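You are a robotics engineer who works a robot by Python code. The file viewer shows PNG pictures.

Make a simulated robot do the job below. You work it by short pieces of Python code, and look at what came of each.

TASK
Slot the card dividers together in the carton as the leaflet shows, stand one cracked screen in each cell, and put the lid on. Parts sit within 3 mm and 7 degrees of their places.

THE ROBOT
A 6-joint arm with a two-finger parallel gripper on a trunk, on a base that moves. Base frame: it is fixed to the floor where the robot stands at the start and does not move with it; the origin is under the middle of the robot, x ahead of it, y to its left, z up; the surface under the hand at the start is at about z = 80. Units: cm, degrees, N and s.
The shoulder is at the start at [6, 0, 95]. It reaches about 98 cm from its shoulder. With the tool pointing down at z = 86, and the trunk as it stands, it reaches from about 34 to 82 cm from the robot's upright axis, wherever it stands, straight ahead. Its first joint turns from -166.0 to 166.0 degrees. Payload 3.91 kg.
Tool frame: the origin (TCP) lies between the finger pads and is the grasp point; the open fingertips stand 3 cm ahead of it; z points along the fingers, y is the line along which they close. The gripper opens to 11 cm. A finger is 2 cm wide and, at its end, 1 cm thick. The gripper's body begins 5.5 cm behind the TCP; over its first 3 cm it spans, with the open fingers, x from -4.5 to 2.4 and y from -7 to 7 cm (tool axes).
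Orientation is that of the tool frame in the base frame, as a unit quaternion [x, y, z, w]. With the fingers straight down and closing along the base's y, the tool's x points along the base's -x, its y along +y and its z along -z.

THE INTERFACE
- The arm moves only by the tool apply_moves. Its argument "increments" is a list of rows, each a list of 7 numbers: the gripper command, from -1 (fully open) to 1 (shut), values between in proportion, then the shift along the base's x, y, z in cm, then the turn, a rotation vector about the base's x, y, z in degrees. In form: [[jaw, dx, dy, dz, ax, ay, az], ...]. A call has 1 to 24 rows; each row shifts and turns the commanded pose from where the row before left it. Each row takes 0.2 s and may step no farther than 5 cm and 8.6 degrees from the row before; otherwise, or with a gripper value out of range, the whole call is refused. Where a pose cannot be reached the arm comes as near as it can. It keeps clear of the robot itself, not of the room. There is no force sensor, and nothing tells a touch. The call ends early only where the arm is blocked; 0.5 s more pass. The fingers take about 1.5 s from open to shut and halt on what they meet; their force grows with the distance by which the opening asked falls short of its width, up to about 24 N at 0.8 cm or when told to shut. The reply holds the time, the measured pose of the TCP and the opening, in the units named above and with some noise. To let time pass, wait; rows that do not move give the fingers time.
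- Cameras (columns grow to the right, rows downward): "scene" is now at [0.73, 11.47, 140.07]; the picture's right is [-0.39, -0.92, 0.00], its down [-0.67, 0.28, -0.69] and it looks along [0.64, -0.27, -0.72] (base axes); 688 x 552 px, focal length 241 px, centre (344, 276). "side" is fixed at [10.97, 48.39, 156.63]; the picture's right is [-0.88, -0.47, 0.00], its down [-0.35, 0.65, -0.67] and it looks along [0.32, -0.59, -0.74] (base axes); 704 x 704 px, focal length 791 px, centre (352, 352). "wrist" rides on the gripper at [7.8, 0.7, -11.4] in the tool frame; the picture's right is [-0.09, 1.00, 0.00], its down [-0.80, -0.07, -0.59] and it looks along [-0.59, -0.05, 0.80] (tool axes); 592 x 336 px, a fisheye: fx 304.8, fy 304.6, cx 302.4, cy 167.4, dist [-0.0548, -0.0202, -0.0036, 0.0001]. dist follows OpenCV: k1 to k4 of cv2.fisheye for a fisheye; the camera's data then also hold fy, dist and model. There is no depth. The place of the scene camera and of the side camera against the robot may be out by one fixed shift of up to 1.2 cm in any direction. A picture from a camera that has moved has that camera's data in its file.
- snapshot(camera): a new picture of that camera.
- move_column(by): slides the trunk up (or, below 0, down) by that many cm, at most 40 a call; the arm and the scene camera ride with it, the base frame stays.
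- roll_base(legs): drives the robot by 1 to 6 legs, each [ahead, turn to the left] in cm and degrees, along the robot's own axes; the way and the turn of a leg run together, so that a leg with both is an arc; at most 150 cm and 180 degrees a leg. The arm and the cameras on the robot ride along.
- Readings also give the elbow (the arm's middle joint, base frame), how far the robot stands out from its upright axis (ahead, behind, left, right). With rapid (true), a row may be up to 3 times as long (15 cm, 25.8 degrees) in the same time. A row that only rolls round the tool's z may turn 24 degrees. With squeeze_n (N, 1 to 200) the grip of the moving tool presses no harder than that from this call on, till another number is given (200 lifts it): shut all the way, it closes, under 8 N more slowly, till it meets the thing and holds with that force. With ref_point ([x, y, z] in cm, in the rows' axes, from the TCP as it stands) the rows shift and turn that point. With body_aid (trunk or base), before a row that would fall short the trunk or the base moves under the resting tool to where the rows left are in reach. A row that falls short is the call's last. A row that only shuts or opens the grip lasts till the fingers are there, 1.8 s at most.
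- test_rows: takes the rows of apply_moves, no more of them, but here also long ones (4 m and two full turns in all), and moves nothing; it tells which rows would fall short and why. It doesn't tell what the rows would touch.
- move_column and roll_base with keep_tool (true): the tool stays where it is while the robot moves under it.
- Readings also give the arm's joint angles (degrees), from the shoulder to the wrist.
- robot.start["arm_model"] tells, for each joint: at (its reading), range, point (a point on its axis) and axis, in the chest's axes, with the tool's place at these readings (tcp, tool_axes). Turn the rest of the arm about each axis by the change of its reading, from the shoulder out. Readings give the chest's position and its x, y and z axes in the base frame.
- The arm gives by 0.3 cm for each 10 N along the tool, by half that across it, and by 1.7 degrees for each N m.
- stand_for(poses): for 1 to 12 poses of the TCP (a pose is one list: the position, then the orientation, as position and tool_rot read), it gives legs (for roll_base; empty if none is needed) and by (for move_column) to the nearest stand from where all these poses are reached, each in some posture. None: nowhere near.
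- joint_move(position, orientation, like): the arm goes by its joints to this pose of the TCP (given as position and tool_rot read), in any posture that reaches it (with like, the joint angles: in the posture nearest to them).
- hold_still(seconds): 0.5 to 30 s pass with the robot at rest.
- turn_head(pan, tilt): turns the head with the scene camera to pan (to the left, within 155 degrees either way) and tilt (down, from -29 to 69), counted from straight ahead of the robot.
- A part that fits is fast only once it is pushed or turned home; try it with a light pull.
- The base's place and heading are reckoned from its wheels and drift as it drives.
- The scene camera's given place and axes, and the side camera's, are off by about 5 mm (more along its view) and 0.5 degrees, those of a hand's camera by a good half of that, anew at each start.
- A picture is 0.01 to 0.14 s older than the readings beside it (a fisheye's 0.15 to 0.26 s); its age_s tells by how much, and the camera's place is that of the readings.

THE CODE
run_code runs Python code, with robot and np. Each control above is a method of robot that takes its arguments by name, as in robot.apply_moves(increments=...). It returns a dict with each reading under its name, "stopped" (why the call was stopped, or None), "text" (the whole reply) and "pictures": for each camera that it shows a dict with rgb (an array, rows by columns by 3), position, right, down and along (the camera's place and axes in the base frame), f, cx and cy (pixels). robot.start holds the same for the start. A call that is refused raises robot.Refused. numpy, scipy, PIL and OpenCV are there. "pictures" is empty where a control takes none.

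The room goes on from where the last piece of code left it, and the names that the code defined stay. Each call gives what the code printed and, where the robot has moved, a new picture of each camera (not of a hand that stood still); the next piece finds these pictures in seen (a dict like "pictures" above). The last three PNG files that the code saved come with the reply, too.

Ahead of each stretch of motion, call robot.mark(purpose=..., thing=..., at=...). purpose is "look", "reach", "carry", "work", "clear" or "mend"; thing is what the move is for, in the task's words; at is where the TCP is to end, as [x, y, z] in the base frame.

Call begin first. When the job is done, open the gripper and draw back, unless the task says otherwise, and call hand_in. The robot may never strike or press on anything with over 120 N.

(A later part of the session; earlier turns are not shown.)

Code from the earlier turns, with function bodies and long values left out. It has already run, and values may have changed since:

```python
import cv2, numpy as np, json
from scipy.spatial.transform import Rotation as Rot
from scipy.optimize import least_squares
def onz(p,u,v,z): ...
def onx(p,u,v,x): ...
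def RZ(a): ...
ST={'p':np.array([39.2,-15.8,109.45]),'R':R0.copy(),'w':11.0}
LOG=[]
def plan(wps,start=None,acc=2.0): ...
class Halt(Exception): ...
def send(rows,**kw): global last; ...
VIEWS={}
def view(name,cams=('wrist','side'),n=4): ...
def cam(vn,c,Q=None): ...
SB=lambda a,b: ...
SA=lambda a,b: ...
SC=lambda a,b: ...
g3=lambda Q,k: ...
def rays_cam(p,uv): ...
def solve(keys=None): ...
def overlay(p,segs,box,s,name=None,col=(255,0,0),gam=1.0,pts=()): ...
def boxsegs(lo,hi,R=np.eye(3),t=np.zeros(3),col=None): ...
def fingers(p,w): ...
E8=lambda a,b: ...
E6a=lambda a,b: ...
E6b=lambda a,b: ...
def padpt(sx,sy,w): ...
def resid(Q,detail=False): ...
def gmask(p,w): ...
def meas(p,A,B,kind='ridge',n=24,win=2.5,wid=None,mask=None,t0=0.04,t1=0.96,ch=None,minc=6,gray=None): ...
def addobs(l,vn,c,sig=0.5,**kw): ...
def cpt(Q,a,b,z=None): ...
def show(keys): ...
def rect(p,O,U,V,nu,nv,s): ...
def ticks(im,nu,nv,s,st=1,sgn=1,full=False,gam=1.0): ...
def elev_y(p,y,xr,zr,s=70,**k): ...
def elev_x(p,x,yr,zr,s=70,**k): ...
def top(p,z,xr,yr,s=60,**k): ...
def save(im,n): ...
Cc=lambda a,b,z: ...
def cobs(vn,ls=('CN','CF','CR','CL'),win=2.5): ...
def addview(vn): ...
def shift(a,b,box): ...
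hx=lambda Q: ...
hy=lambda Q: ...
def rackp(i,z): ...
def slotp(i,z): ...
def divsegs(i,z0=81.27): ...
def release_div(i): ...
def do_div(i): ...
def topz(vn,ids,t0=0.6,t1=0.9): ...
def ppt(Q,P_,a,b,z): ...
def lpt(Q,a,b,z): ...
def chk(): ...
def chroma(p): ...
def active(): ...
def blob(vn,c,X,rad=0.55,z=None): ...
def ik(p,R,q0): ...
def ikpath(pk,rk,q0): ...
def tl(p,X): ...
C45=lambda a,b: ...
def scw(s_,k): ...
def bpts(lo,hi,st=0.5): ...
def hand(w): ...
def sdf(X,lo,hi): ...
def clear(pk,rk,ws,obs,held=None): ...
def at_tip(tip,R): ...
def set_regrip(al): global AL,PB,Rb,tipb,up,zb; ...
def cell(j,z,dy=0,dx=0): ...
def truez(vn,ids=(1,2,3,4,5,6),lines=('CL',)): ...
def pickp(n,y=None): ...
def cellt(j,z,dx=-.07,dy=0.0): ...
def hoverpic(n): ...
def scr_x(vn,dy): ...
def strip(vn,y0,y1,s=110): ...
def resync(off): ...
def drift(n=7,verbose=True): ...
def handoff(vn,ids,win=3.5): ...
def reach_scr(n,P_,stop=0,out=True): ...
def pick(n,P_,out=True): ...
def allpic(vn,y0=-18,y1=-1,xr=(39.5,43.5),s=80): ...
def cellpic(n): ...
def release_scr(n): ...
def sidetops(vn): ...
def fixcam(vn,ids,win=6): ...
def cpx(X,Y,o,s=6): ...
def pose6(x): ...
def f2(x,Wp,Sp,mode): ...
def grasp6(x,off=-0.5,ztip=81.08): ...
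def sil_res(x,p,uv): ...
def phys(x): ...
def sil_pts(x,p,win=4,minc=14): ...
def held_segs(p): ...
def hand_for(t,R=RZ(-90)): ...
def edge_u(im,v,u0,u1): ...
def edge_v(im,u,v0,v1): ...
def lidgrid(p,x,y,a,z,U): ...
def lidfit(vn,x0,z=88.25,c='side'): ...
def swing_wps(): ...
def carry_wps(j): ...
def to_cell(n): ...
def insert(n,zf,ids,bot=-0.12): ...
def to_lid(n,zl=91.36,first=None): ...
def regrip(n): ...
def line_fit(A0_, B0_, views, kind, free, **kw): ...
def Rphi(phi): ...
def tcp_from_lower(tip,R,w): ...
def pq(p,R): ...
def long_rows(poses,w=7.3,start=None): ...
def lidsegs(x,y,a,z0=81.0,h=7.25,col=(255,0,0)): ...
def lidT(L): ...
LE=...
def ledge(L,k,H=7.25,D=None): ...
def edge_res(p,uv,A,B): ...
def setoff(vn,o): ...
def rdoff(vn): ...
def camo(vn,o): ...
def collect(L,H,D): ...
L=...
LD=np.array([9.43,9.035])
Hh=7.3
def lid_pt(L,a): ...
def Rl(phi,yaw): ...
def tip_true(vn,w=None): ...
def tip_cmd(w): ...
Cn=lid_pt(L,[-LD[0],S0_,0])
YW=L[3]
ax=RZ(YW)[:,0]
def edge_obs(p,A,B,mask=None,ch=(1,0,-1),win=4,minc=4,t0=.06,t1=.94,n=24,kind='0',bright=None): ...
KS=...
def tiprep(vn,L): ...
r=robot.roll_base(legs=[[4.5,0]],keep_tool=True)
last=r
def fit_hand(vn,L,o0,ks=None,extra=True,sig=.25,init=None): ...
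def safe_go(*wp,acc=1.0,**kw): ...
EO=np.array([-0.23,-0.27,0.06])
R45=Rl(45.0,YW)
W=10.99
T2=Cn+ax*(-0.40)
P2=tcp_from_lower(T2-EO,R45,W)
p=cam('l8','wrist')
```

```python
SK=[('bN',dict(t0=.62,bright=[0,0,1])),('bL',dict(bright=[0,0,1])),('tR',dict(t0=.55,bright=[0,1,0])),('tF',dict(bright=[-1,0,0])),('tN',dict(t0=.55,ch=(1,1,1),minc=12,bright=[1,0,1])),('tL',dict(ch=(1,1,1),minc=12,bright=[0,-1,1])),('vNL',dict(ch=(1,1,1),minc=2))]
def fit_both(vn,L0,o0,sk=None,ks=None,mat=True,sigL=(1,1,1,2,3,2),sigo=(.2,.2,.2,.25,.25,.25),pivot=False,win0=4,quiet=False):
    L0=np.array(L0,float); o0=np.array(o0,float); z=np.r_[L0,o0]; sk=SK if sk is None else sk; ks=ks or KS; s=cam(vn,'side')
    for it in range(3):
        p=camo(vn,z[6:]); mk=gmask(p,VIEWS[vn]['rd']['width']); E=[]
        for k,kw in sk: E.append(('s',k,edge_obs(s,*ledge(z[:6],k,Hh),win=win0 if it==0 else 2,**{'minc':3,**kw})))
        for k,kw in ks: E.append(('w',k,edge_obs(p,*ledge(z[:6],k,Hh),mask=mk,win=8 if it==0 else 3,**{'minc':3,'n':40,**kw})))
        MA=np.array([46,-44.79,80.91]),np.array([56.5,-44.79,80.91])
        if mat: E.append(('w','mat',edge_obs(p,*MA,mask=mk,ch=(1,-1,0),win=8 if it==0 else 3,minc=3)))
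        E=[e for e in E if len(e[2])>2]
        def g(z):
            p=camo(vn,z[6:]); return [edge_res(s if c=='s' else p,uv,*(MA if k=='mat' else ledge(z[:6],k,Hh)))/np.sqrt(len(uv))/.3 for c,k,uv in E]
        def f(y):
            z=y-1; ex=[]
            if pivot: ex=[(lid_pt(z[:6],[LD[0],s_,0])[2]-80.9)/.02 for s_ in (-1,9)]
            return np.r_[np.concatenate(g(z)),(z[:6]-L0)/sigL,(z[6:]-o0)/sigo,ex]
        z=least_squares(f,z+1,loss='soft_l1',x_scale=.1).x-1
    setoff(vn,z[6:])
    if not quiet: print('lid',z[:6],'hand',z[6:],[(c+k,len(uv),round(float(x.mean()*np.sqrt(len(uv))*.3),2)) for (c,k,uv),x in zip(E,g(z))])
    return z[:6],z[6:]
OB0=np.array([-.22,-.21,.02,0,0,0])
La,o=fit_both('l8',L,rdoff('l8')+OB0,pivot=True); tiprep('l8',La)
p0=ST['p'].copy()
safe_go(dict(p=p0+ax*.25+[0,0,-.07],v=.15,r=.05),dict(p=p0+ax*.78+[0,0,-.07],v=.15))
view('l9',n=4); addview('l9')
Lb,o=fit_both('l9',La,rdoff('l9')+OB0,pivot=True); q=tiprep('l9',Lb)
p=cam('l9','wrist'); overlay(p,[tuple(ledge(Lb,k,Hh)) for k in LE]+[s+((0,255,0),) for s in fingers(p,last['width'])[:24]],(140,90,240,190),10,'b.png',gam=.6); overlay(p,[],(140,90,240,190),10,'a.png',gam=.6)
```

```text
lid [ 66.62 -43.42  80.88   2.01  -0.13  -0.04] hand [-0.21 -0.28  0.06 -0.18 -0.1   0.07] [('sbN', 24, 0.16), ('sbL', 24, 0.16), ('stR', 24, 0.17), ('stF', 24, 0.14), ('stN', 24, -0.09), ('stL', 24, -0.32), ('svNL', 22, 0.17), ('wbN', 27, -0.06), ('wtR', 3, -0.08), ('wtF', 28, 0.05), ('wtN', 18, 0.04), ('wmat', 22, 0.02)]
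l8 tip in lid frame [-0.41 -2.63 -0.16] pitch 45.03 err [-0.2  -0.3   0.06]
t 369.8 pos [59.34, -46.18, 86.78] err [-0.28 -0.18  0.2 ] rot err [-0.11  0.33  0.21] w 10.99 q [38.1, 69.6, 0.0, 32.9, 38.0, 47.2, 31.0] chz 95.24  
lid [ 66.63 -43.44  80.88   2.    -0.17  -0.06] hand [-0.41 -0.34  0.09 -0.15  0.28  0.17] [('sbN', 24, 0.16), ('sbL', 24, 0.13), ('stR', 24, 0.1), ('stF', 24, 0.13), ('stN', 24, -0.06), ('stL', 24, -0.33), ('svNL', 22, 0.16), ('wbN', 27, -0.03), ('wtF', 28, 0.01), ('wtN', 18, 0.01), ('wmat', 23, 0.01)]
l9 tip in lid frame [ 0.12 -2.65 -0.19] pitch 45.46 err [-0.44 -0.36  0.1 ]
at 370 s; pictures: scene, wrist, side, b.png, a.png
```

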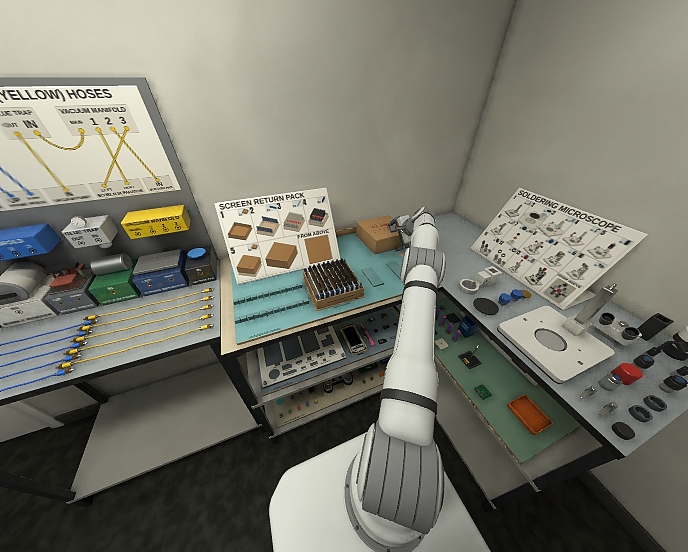

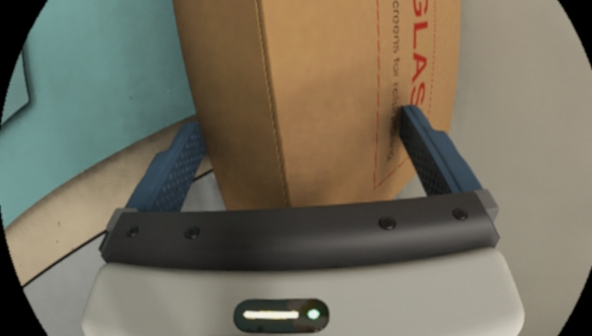

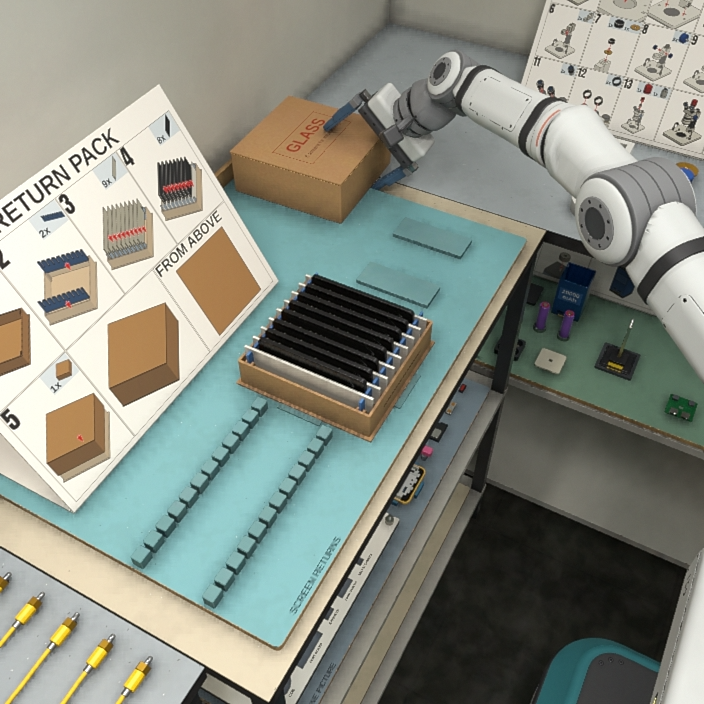

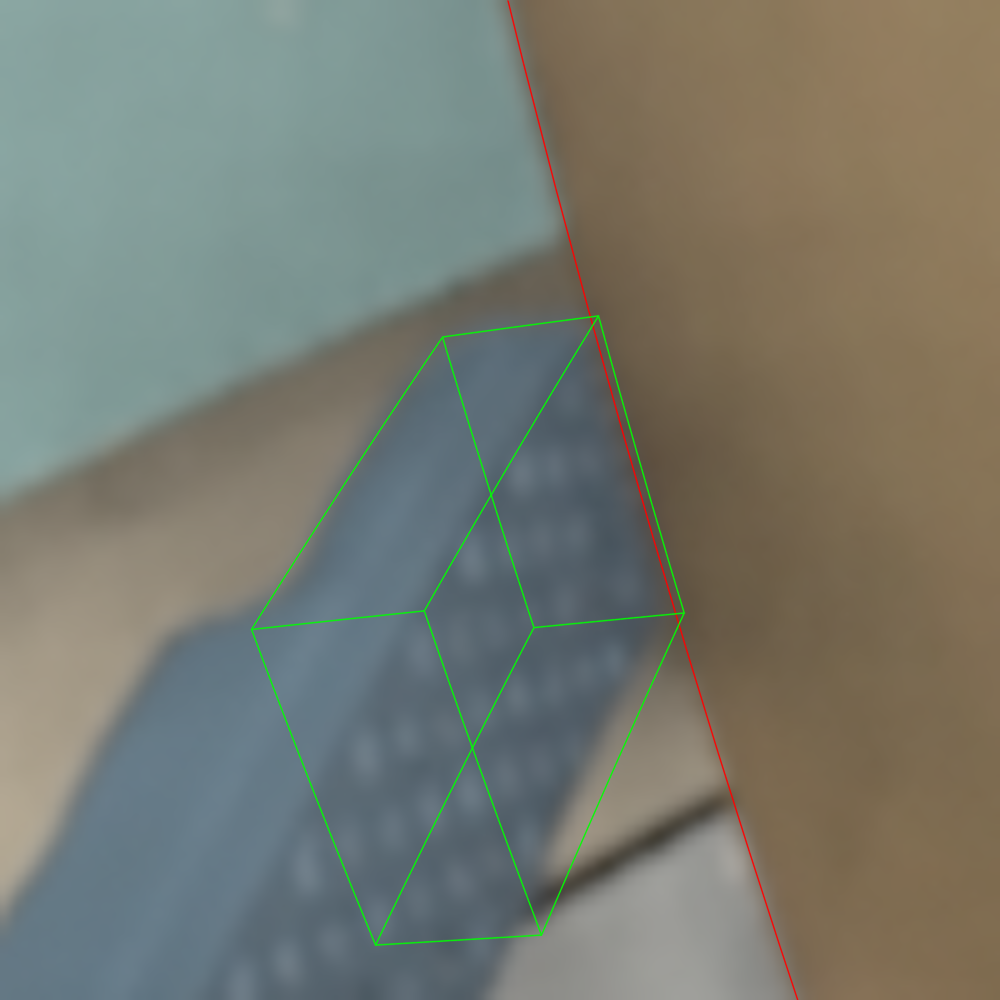

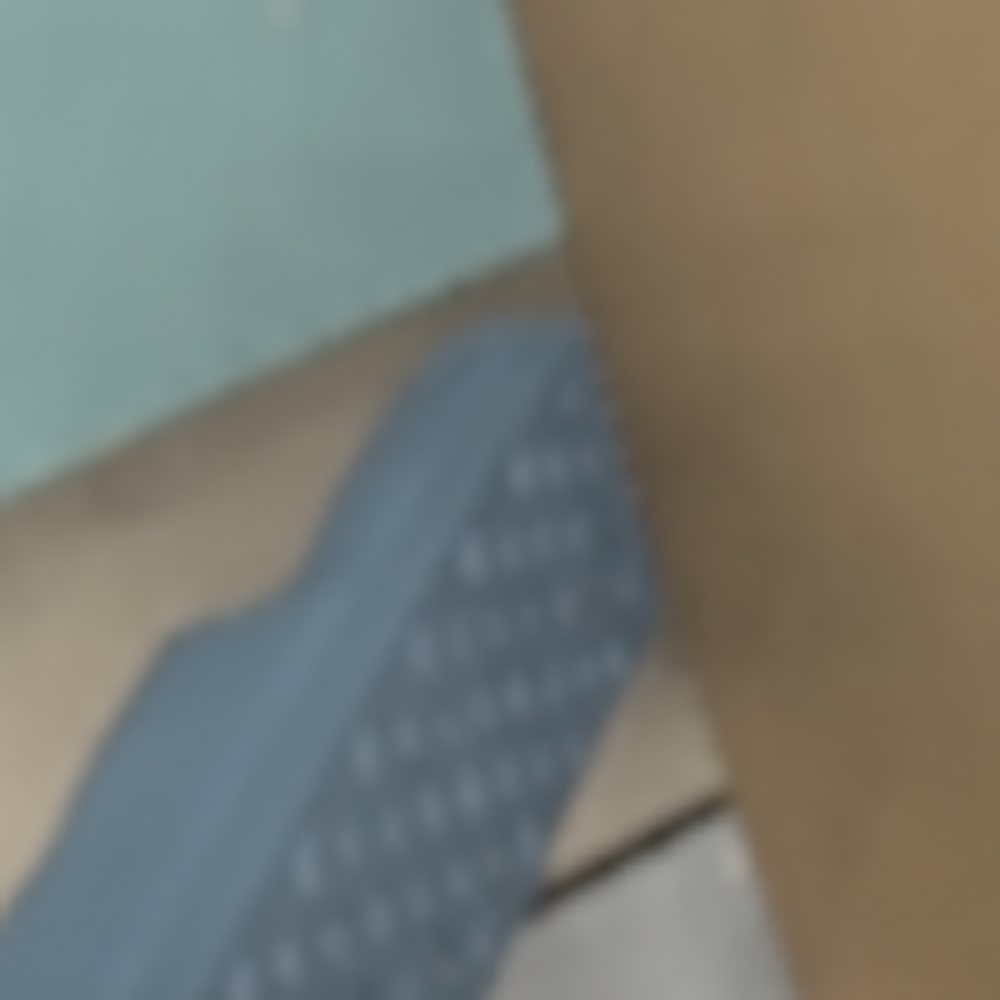

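```python
p0=ST['p'].copy()
robot.mark(purpose='work',thing='lid: raise its front rim on the lower fingertip',at=(p0+ax*.4+[0,0,.6]).tolist())
safe_go(dict(p=p0+ax*.3,v=.12),dict(p=p0+ax*.38+[0,0,.6],v=.15))
view('l10',n=4); addview('l10')
Lg=Lb+[.3,0,.25,0,1.5,0]
Lc,o=fit_both('l10',Lg,rdoff('l10')+OB0,pivot=True); q=tiprep('l10',Lc)
p=cam('l10','wrist'); overlay(p,[tuple(ledge(Lc,k,Hh)) for k in LE]+[s+((0,255,0),) for s in fingers(p,last['width'])[:24]],(110,0,470,230),4,'b.png',gam=.6); overlay(cam('l10','side'),[tuple(ledge(Lc,k,Hh)) for k in LE],(220,80,420,235),6,'a.png',gam=.9)
```

```text
t 371.5 pos [60.08, -46.09, 87.2] err [ 0.08 -0.1   0.02] rot err [-0.19 -0.19 -0.  ] w 10.99 q [37.9, 70.9, 0.0, 29.7, 37.4, 48.3, 32.5] chz 95.23  
lid [ 67.24 -43.36  81.04   2.57   0.83  -0.02] hand [-0.14 -0.31 -0.14 -0.34 -0.06 -0.02] [('sbN', 24, 0.11), ('sbL', 24, 0.13), ('stR', 24, 0.17), ('stF', 24, 0.09), ('stN', 24, 0.06), ('stL', 24, -0.3), ('svNL', 23, 0.24), ('wbN', 27, -0.03), ('wtR', 4, -0.11), ('wtF', 27, 0.13), ('wtN', 18, -0.02), ('wmat', 24, 0.04)]
l10 tip in lid frame [ 0.17 -2.63 -0.14] pitch 44.12 err [-0.14 -0.35 -0.14]
at 372 s; pictures: scene, wrist, side, b.png, a.png
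```

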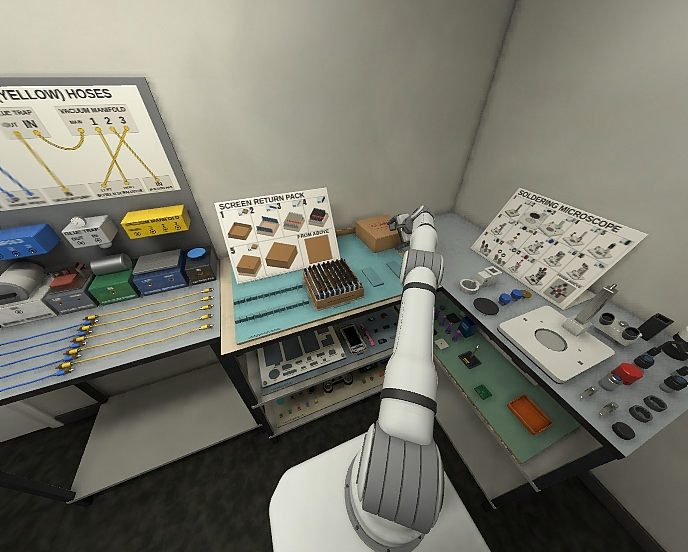

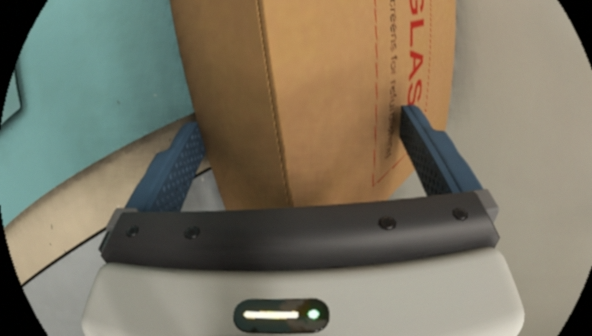

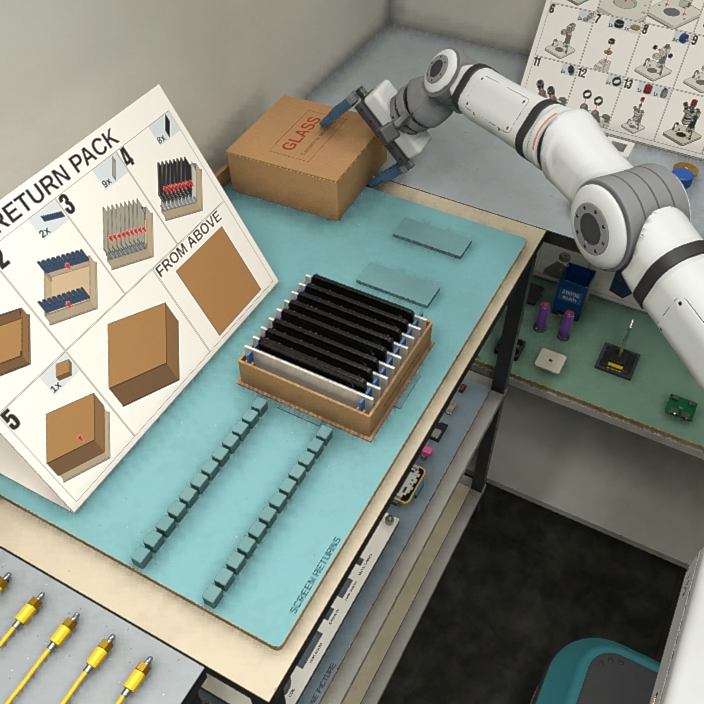

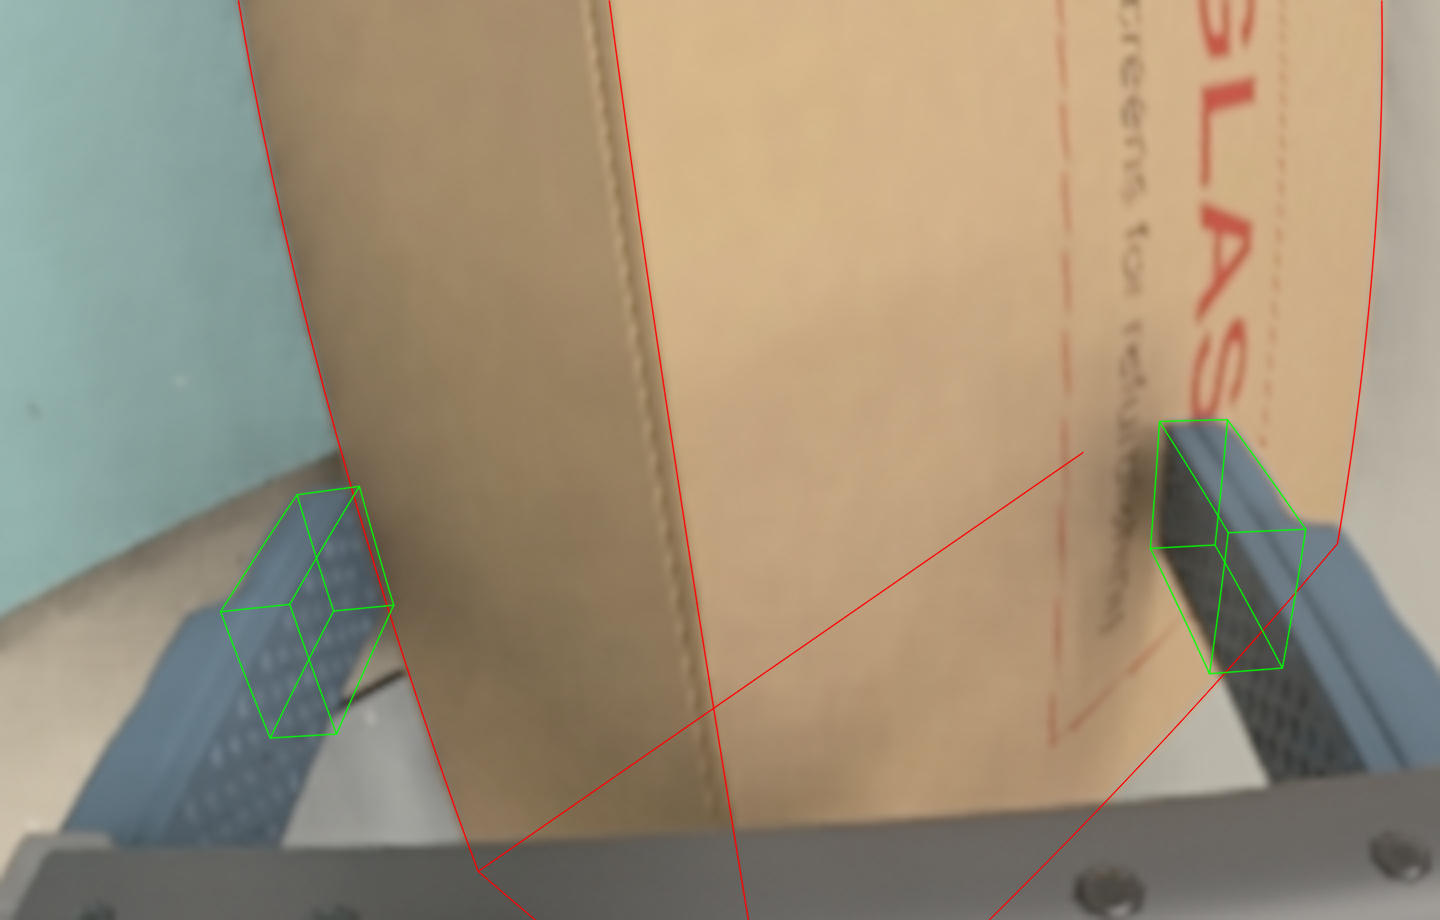

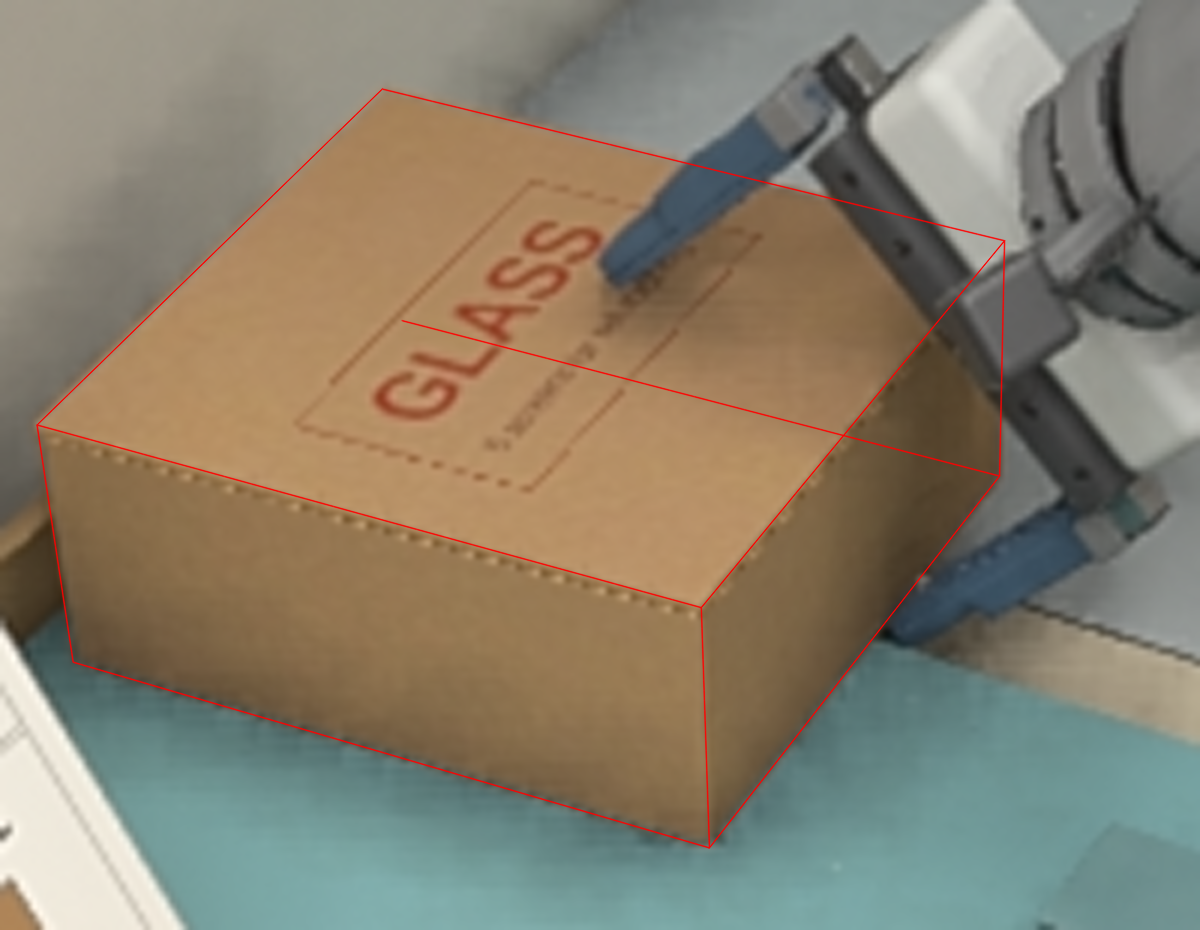

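```python
p=cam('l1','wrist')
for u,v in [(384,20),(384,60),(410,20),(409,60),(416,20),(415,60)]: print((u,v),np.round(onz(p,u,v,80.9),2), np.round(onx(p,u,v,77.3),2))
save(top(p,80.9,(74,84),(-36,-22),70,gam=.7,st=1),'a.png')
save(top(cam('l3','side'),80.9,(72,84),(-38,-26),70,gam=.7,st=1),'b.png')
```

```text
(384, 20) [ 77.69 -29.18  80.9 ] [ 77.3 -29.1  81.3]
(384, 60) [ 77.64 -32.72  80.9 ] [ 77.3  -32.58  81.26]
(410, 20) [ 80.94 -29.33  80.9 ] [ 77.3  -28.66  84.07]
(409, 60) [ 80.88 -33.18  80.9 ] [ 77.3  -31.85  84.03]
(416, 20) [ 81.79 -29.35  80.9 ] [ 77.3  -28.56  84.66]
(415, 60) [ 81.76 -33.3   80.9 ] [ 77.3  -31.69  84.64]
at 372 s; pictures: a.png, b.png
```

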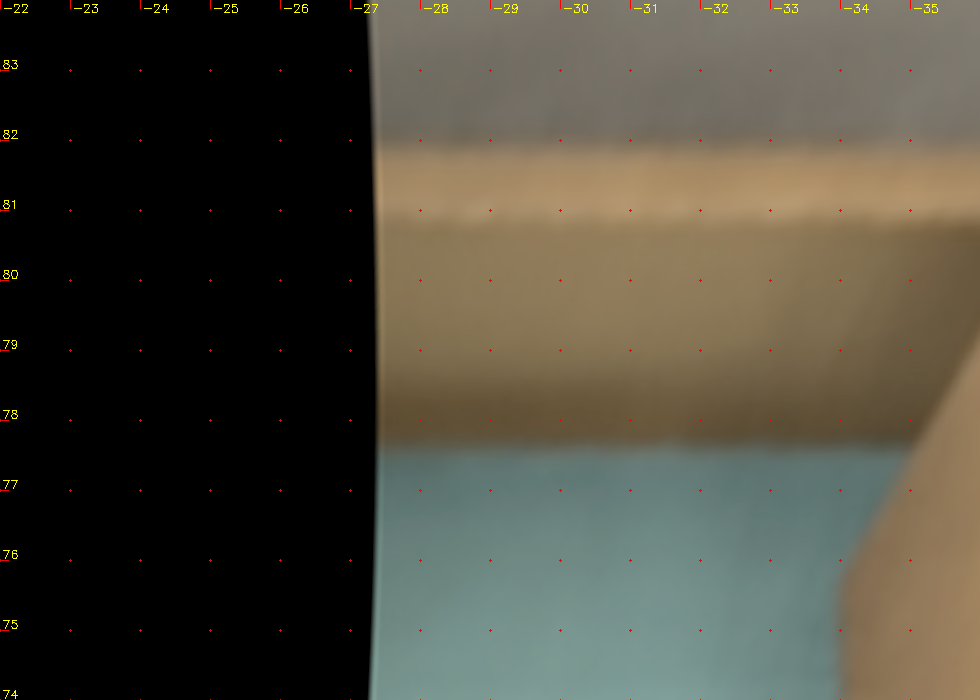

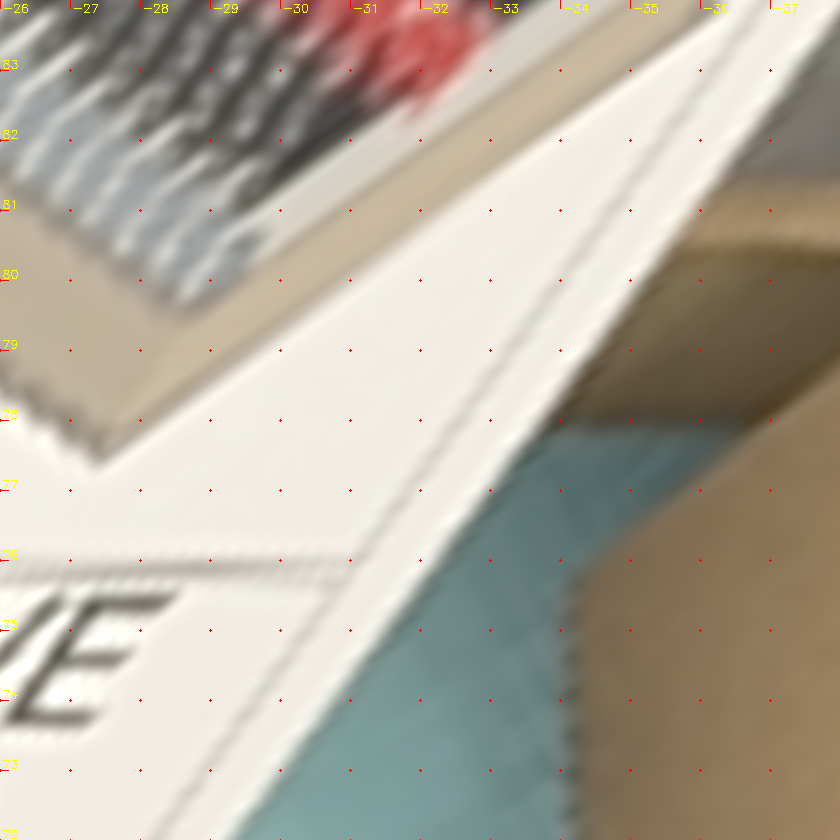

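```python
def Cworld_cmd(w,d): return ST['p']+ST['R']@[0,-w/2,3-d]
C0=Cworld_cmd(10.99,0.22); ax=RZ(2.5)[:,0]; wp=[]
for ph,dx,dz,yw in [(41,.10,.22,2.1),(35,.14,.45,2.2),(29,.16,.6,2.3),(23,.17,.72,2.4),(17,.18,.85,2.5)]:
    R=Rl(ph,yw); C=C0+ax*dx+[0,0,dz]; wp.append(dict(p=C-R@[0,-10.99/2,3-0.22],R=R,om=3.0,v=1,r=.3))
robot.mark(purpose='work',thing='lid: tilt it up on the lower fingertip',at=wp[-1]['p'].tolist())
safe_go(*wp,acc=.5)
view('l11',n=4); addview('l11')
Lg=Lc+[.15,0,.42,0,2.6,0]
Ld,o=fit_both('l11',Lg,rdoff('l11')+OB0,pivot=True); q=tiprep('l11',Ld)
def showlid(vn,L,wb=(110,0,470,230),sb=(220,70,420,235)):
    p=cam(vn,'wrist'); overlay(p,[tuple(ledge(L,k,Hh)) for k in LE if k!='bR']+[s+((0,255,0),) for s in fingers(p,VIEWS[vn]['rd']['width'])[:24]],wb,4,'b.png',gam=.6); overlay(cam(vn,'side'),[tuple(ledge(L,k,Hh)) for k in LE if k!='bR'],sb,6,'a.png',gam=.9)
showlid('l11',Ld)
```

```text
t 374.4 pos [57.27, -46.19, 88.32] err [ 0.06 -0.1   0.08] rot err [0.14 0.14 0.03] w 10.99 q [42.2, 61.7, 0.0, 60.6, 99.8, 42.8, -29.2] chz 95.23  
lid [ 67.84 -43.35  80.87   3.13  -0.19  -0.01] hand [-0.29 -0.25  0.03 -0.1  -0.01 -0.08] [('sbN', 24, 0.11), ('sbL', 24, 0.11), ('stR', 24, 0.15), ('stF', 24, 0.12), ('stN', 24, -0.08), ('stL', 24, -0.33), ('svNL', 23, 0.19), ('wbN', 29, 0.03), ('wtR', 35, -0.05), ('wtF', 25, 0.03), ('wtN', 27, -0.07), ('wmat', 24, -0.0)]
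l11 tip in lid frame [-0.36 -2.42  1.31] pitch 17.19 err [-0.29 -0.26  0.03]
at 374 s; pictures: scene, wrist, side, b.png, a.png
```

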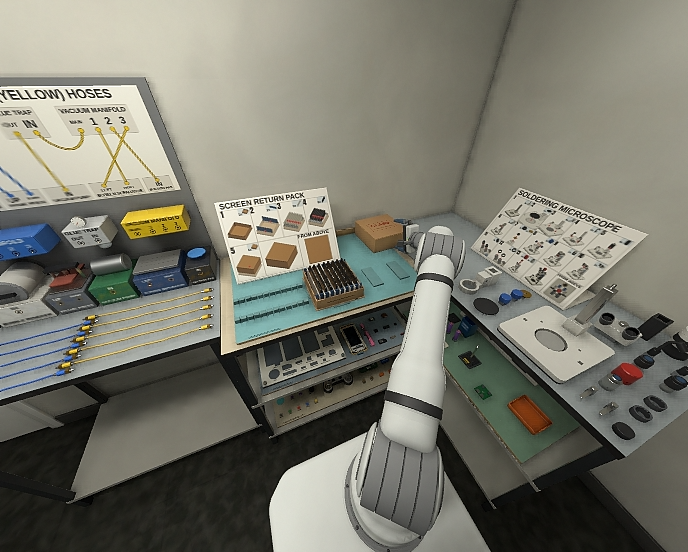

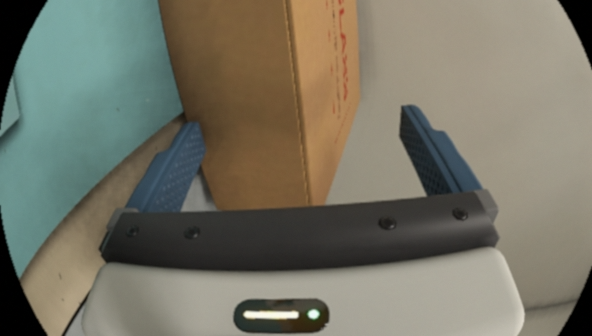

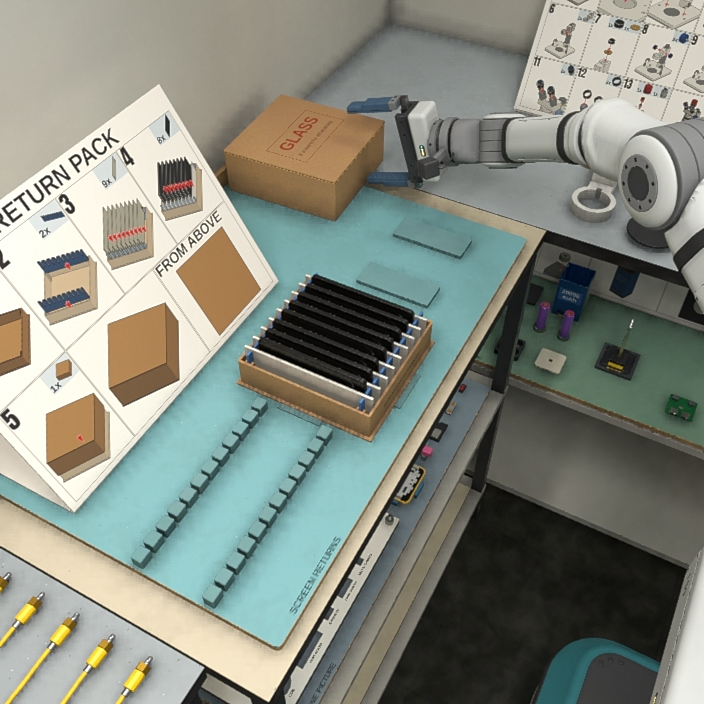

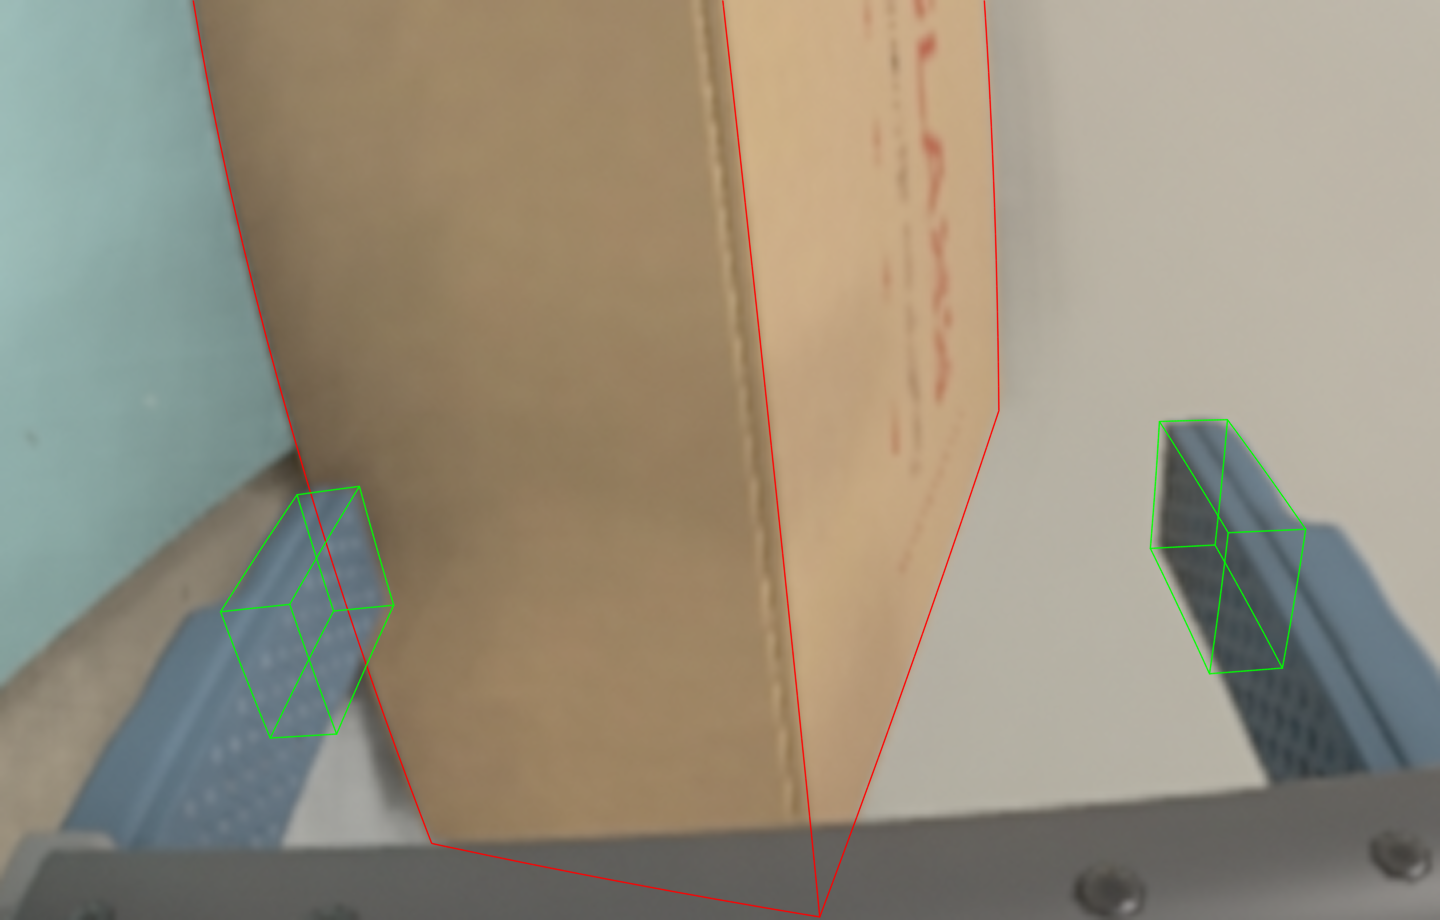

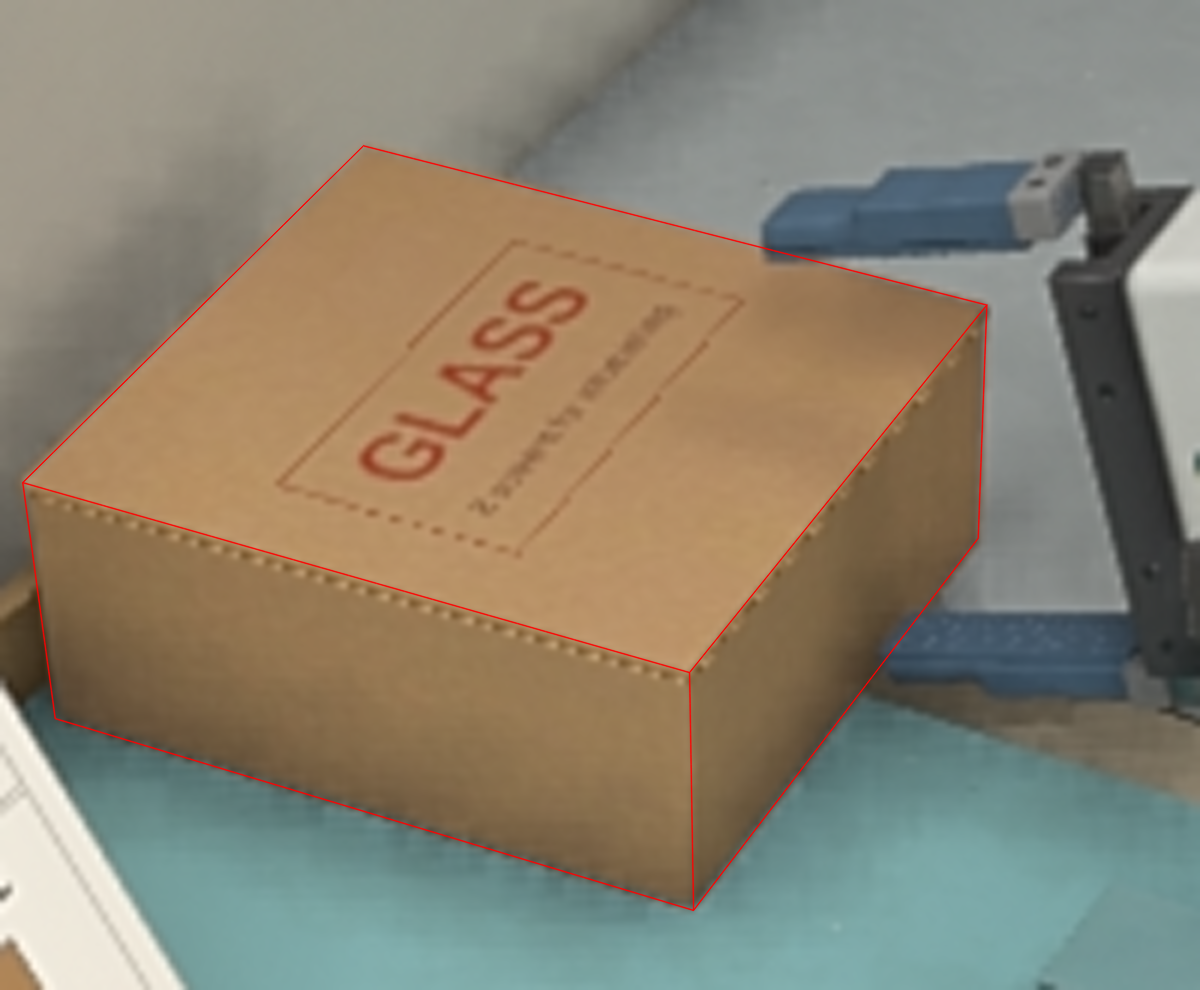

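```python
v=view('r0',cams=('wrist','side','scene'))
from PIL import Image
Image.fromarray(np.clip(v['side']['rgb'],0,255).astype(np.uint8)).save('c.png')
L1,o1=fit_both('r0',Ld,rdoff('r0')+OB0)
tiprep('r0',L1)
showlid('r0',L1,wb=(0,0,592,336))
print(SK,KS,LE)
```

```text
lid [ 67.83 -43.32  80.89   3.14  -0.21  -0.02] hand [-0.3  -0.24  0.05 -0.09 -0.02 -0.06] [('sbN', 24, 0.12), ('sbL', 24, 0.12), ('stR', 24, 0.12), ('stF', 24, 0.08), ('stN', 24, -0.07), ('stL', 24, -0.32), ('svNL', 23, 0.19), ('wbN', 29, 0.03), ('wtR', 34, -0.04), ('wtF', 25, 0.01), ('wtN', 26, -0.09), ('wmat', 24, -0.0)]
r0 tip in lid frame [-0.36 -2.43  1.3 ] pitch 17.19 err [-0.3  -0.25  0.05]
[('bN', {'t0': 0.62, 'bright': [0, 0, 1]}), ('bL', {'bright': [0, 0, 1]}), ('tR', {'t0': 0.55, 'bright': [0, 1, 0]}), ('tF', {'bright': [-1, 0, 0]}), ('tN', {'t0': 0.55, 'ch': (1, 1, 1), 'minc': 12, 'bright': [1, 0, 1]}), ('tL', {'ch': (1, 1, 1), 'minc': 12, 'bright': [0, -1, 1]}), ('vNL', {'ch': (1, 1, 1), 'minc': 2})] [('bN', {'t0': 0.45, 'bright': [0, 0, 1]}), ('tR', {'t1': 0.9, 'bright': [0, 1, 0]}), ('tF', {'bright': [-1, 0, 0]}), ('vNR', {'bright': [0, 1, 0]}), ('tN', {'ch': (1, 1, 1), 'bright': [1, 0, 1], 'minc': 25})] {'bN': ((-1, -1, 0), (-1, 1, 0)), 'bL': ((-1, 1, 0), (1, 1, 0)), 'tN': ((-1, -1, 1), (-1, 1, 1)), 'tL': ((-1, 1, 1), (1, 1, 1)), 'tR': ((-1, -1, 1), (1, -1, 1)), 'tF': ((1, -1, 1), (1, 1, 1)), 'vNR': ((-1, -1, 0), (-1, -1, 1)), 'vNL': ((-1, 1, 0), (-1, 1, 1)), 'vFL': ((1, 1, 0), (1, 1, 1)), 'bR': ((-1, -1, 0), (1, -1, 0))}
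at 374 s; pictures: c.png, a.png
```

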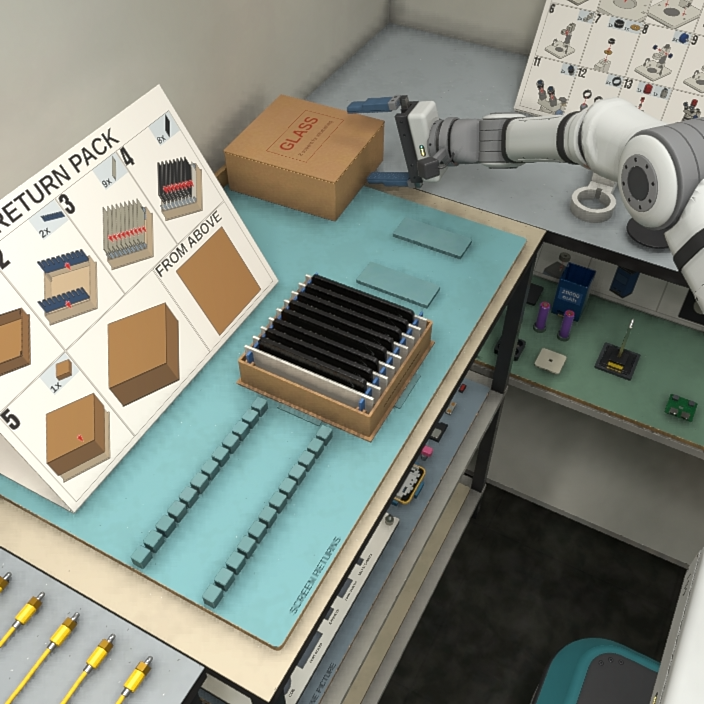

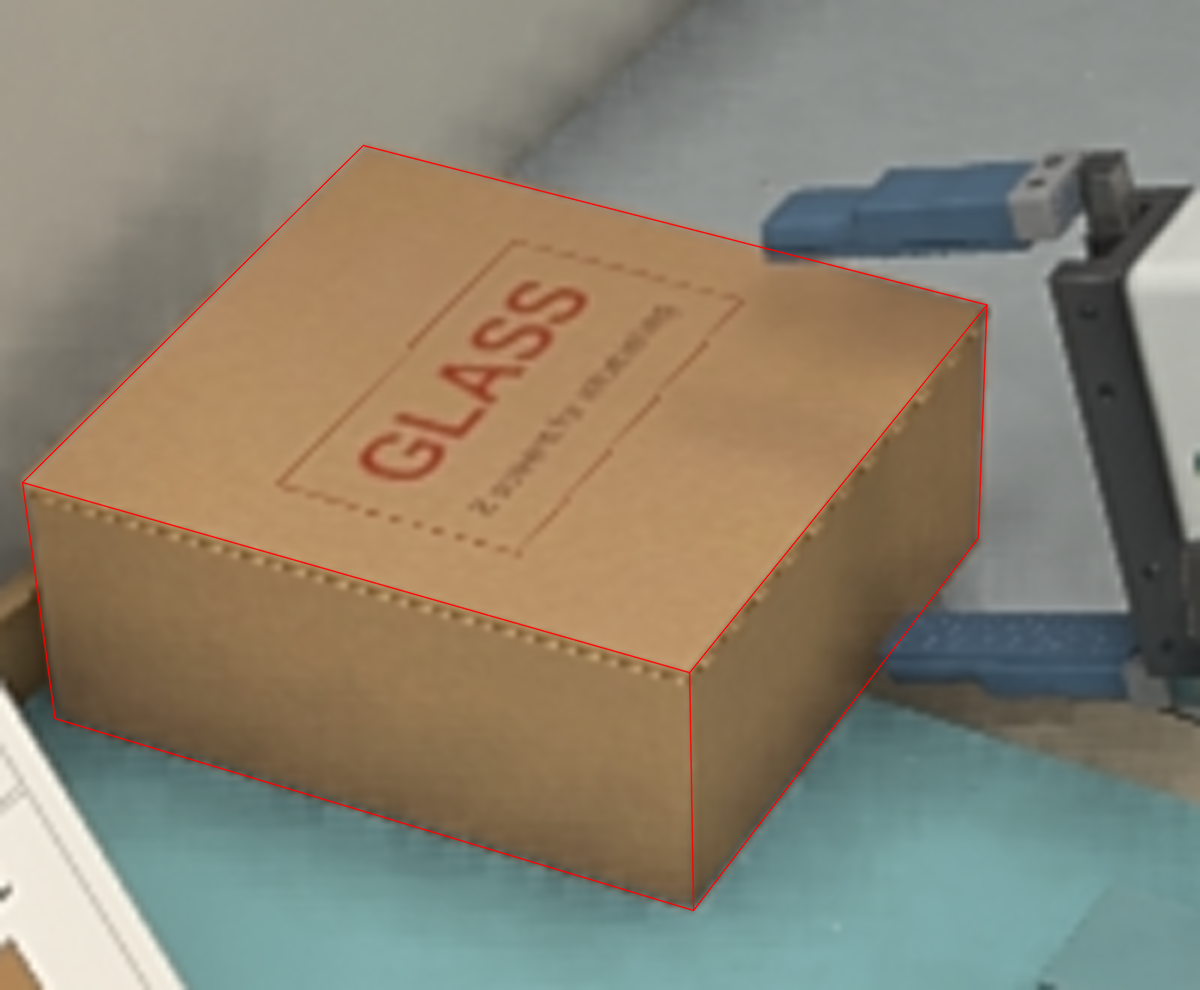

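```python
for st,rd in LOG[-12:]:
    R=st['R']; tip=st['p']+R@[0,-st['w']/2,3]
    Rr=Rot.from_quat(rd['tool_rot']).as_matrix(); tr=np.array(rd['position'])+Rr@[0,-rd['width']/2,3]
    print(rd['time'],'tipcmd',tip,'pitch',round(np.degrees(np.arcsin(-R[2,2])),1),'rd-cmd',tr-tip,rd['joint_angles'] if 'joint_angles' in rd else [k for k in rd])
Image.fromarray(np.clip(v['scene']['rgb'],0,255).astype(np.uint8)).resize((1376,1104),Image.LANCZOS).save('c.png')
Image.fromarray(np.clip(v['wrist']['rgb'],0,255).astype(np.uint8)).resize((1184,672),Image.LANCZOS).save('b.png')
```

```text
338.8 tipcmd [43.7  -8.68 87.8 ] pitch 90.0 rd-cmd [0.03 0.24 0.31] ['stopped', 'text', 'time', 'position', 'tool_rot', 'width', 'joint angles', 'elbow', "joints allow a turn about the tool's z of", 'trunk travel left (down, up)', 'robot x, y, heading', 'stands out', 'chest position', 'chest axes', 'head pan, tilt']
340.0 tipcmd [43.7  -8.68 89.2 ] pitch 90.0 rd-cmd [-0.07  0.27  0.  ] ['stopped', 'text', 'time', 'position', 'tool_rot', 'width', 'joint angles', 'elbow', "joints allow a turn about the tool's z of", 'trunk travel left (down, up)', 'robot x, y, heading', 'stands out', 'chest position', 'chest axes', 'head pan, tilt']
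344.2 tipcmd [ 66.51 -22.85  85.88] pitch 60.0 rd-cmd [-0.04  0.25  0.04] ['stopped', 'text', 'time', 'position', 'tool_rot', 'width', 'joint angles', 'elbow', "joints allow a turn about the tool's z of", 'trunk travel left (down, up)', 'robot x, y, heading', 'stands out', 'chest position', 'chest axes', 'head pan, tilt']
347.2 tipcmd [ 66.51 -33.6   85.88] pitch 60.0 rd-cmd [-0.04  0.11  0.12] ['stopped', 'text', 'time', 'position', 'tool_rot', 'width', 'joint angles', 'elbow', "joints allow a turn about the tool's z of", 'trunk travel left (down, up)', 'robot x, y, heading', 'stands out', 'chest position', 'chest axes', 'head pan, tilt']
349.7 tipcmd [ 53.  -46.8  84.2] pitch 35.0 rd-cmd [-0.16  0.18  0.09] ['stopped', 'text', 'time', 'position', 'tool_rot', 'width', 'joint angles', 'elbow', "joints allow a turn about the tool's z of", 'trunk travel left (down, up)', 'robot x, y, heading', 'stands out', 'chest position', 'chest axes', 'head pan, tilt']
362.2 tipcmd [ 57.21 -46.66  80.71] pitch 35.0 rd-cmd [-0.36  0.31  0.13] ['stopped', 'text', 'time', 'position', 'tool_rot', 'width', 'joint angles', 'elbow', "joints allow a turn about the tool's z of", 'trunk travel left (down, up)', 'robot x, y, heading', 'stands out', 'chest position', 'chest axes', 'head pan, tilt']
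363.7 tipcmd [ 57.95 -46.64  80.52] pitch 35.0 rd-cmd [-0.55  0.31  0.33] ['stopped', 'text', 'time', 'position', 'tool_rot', 'width', 'joint angles', 'elbow', "joints allow a turn about the tool's z of", 'trunk travel left (down, up)', 'robot x, y, heading', 'stands out', 'chest position', 'chest axes', 'head pan, tilt']
365.1 tipcmd [ 57.23 -46.6   80.59] pitch 44.6 rd-cmd [-0.49  0.39  0.56] ['stopped', 'text', 'time', 'position', 'tool_rot', 'width', 'joint angles', 'elbow', 'out of reach, approached as far as the arm can', "joints allow a turn about the tool's z of", 'trunk travel left (down, up)', 'robot x, y, heading', 'stands out', 'chest position', 'chest axes', 'head pan, tilt']
368.2 tipcmd [ 57.08 -46.09  80.64] pitch 45.0 rd-cmd [-0.01 -0.07  0.08] ['stopped', 'text', 'time', 'position', 'tool_rot', 'width', 'joint angles', 'elbow', "joints allow a turn about the tool's z of", 'trunk travel left (down, up)', 'robot x, y, heading', 'stands out', 'chest position', 'chest axes', 'head pan, tilt']
369.8 tipcmd [ 57.86 -46.06  80.57] pitch 45.0 rd-cmd [-0.31 -0.2   0.22] ['stopped', 'text', 'time', 'position', 'tool_rot', 'width', 'joint angles', 'elbow', "joints allow a turn about the tool's z of", 'trunk travel left (down, up)', 'robot x, y, heading', 'stands out', 'chest position', 'chest axes', 'head pan, tilt']
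371.5 tipcmd [ 58.24 -46.05  81.17] pitch 45.0 rd-cmd [ 0.1  -0.12  0.02] ['stopped', 'text', 'time', 'position', 'tool_rot', 'width', 'joint angles', 'elbow', "joints allow a turn about the tool's z of", 'trunk travel left (down, up)', 'robot x, y, heading', 'stands out', 'chest position', 'chest axes', 'head pan, tilt']
374.4 tipcmd [ 58.47 -46.04  82.11] pitch 17.0 rd-cmd [ 0.04 -0.08  0.08] ['stopped', 'text', 'time', 'position', 'tool_rot', 'width', 'joint angles', 'elbow', "joints allow a turn about the tool's z of", 'trunk travel left (down, up)', 'robot x, y, heading', 'stands out', 'chest position', 'chest axes', 'head pan, tilt']
at 374 s; pictures: c.png, b.png
```

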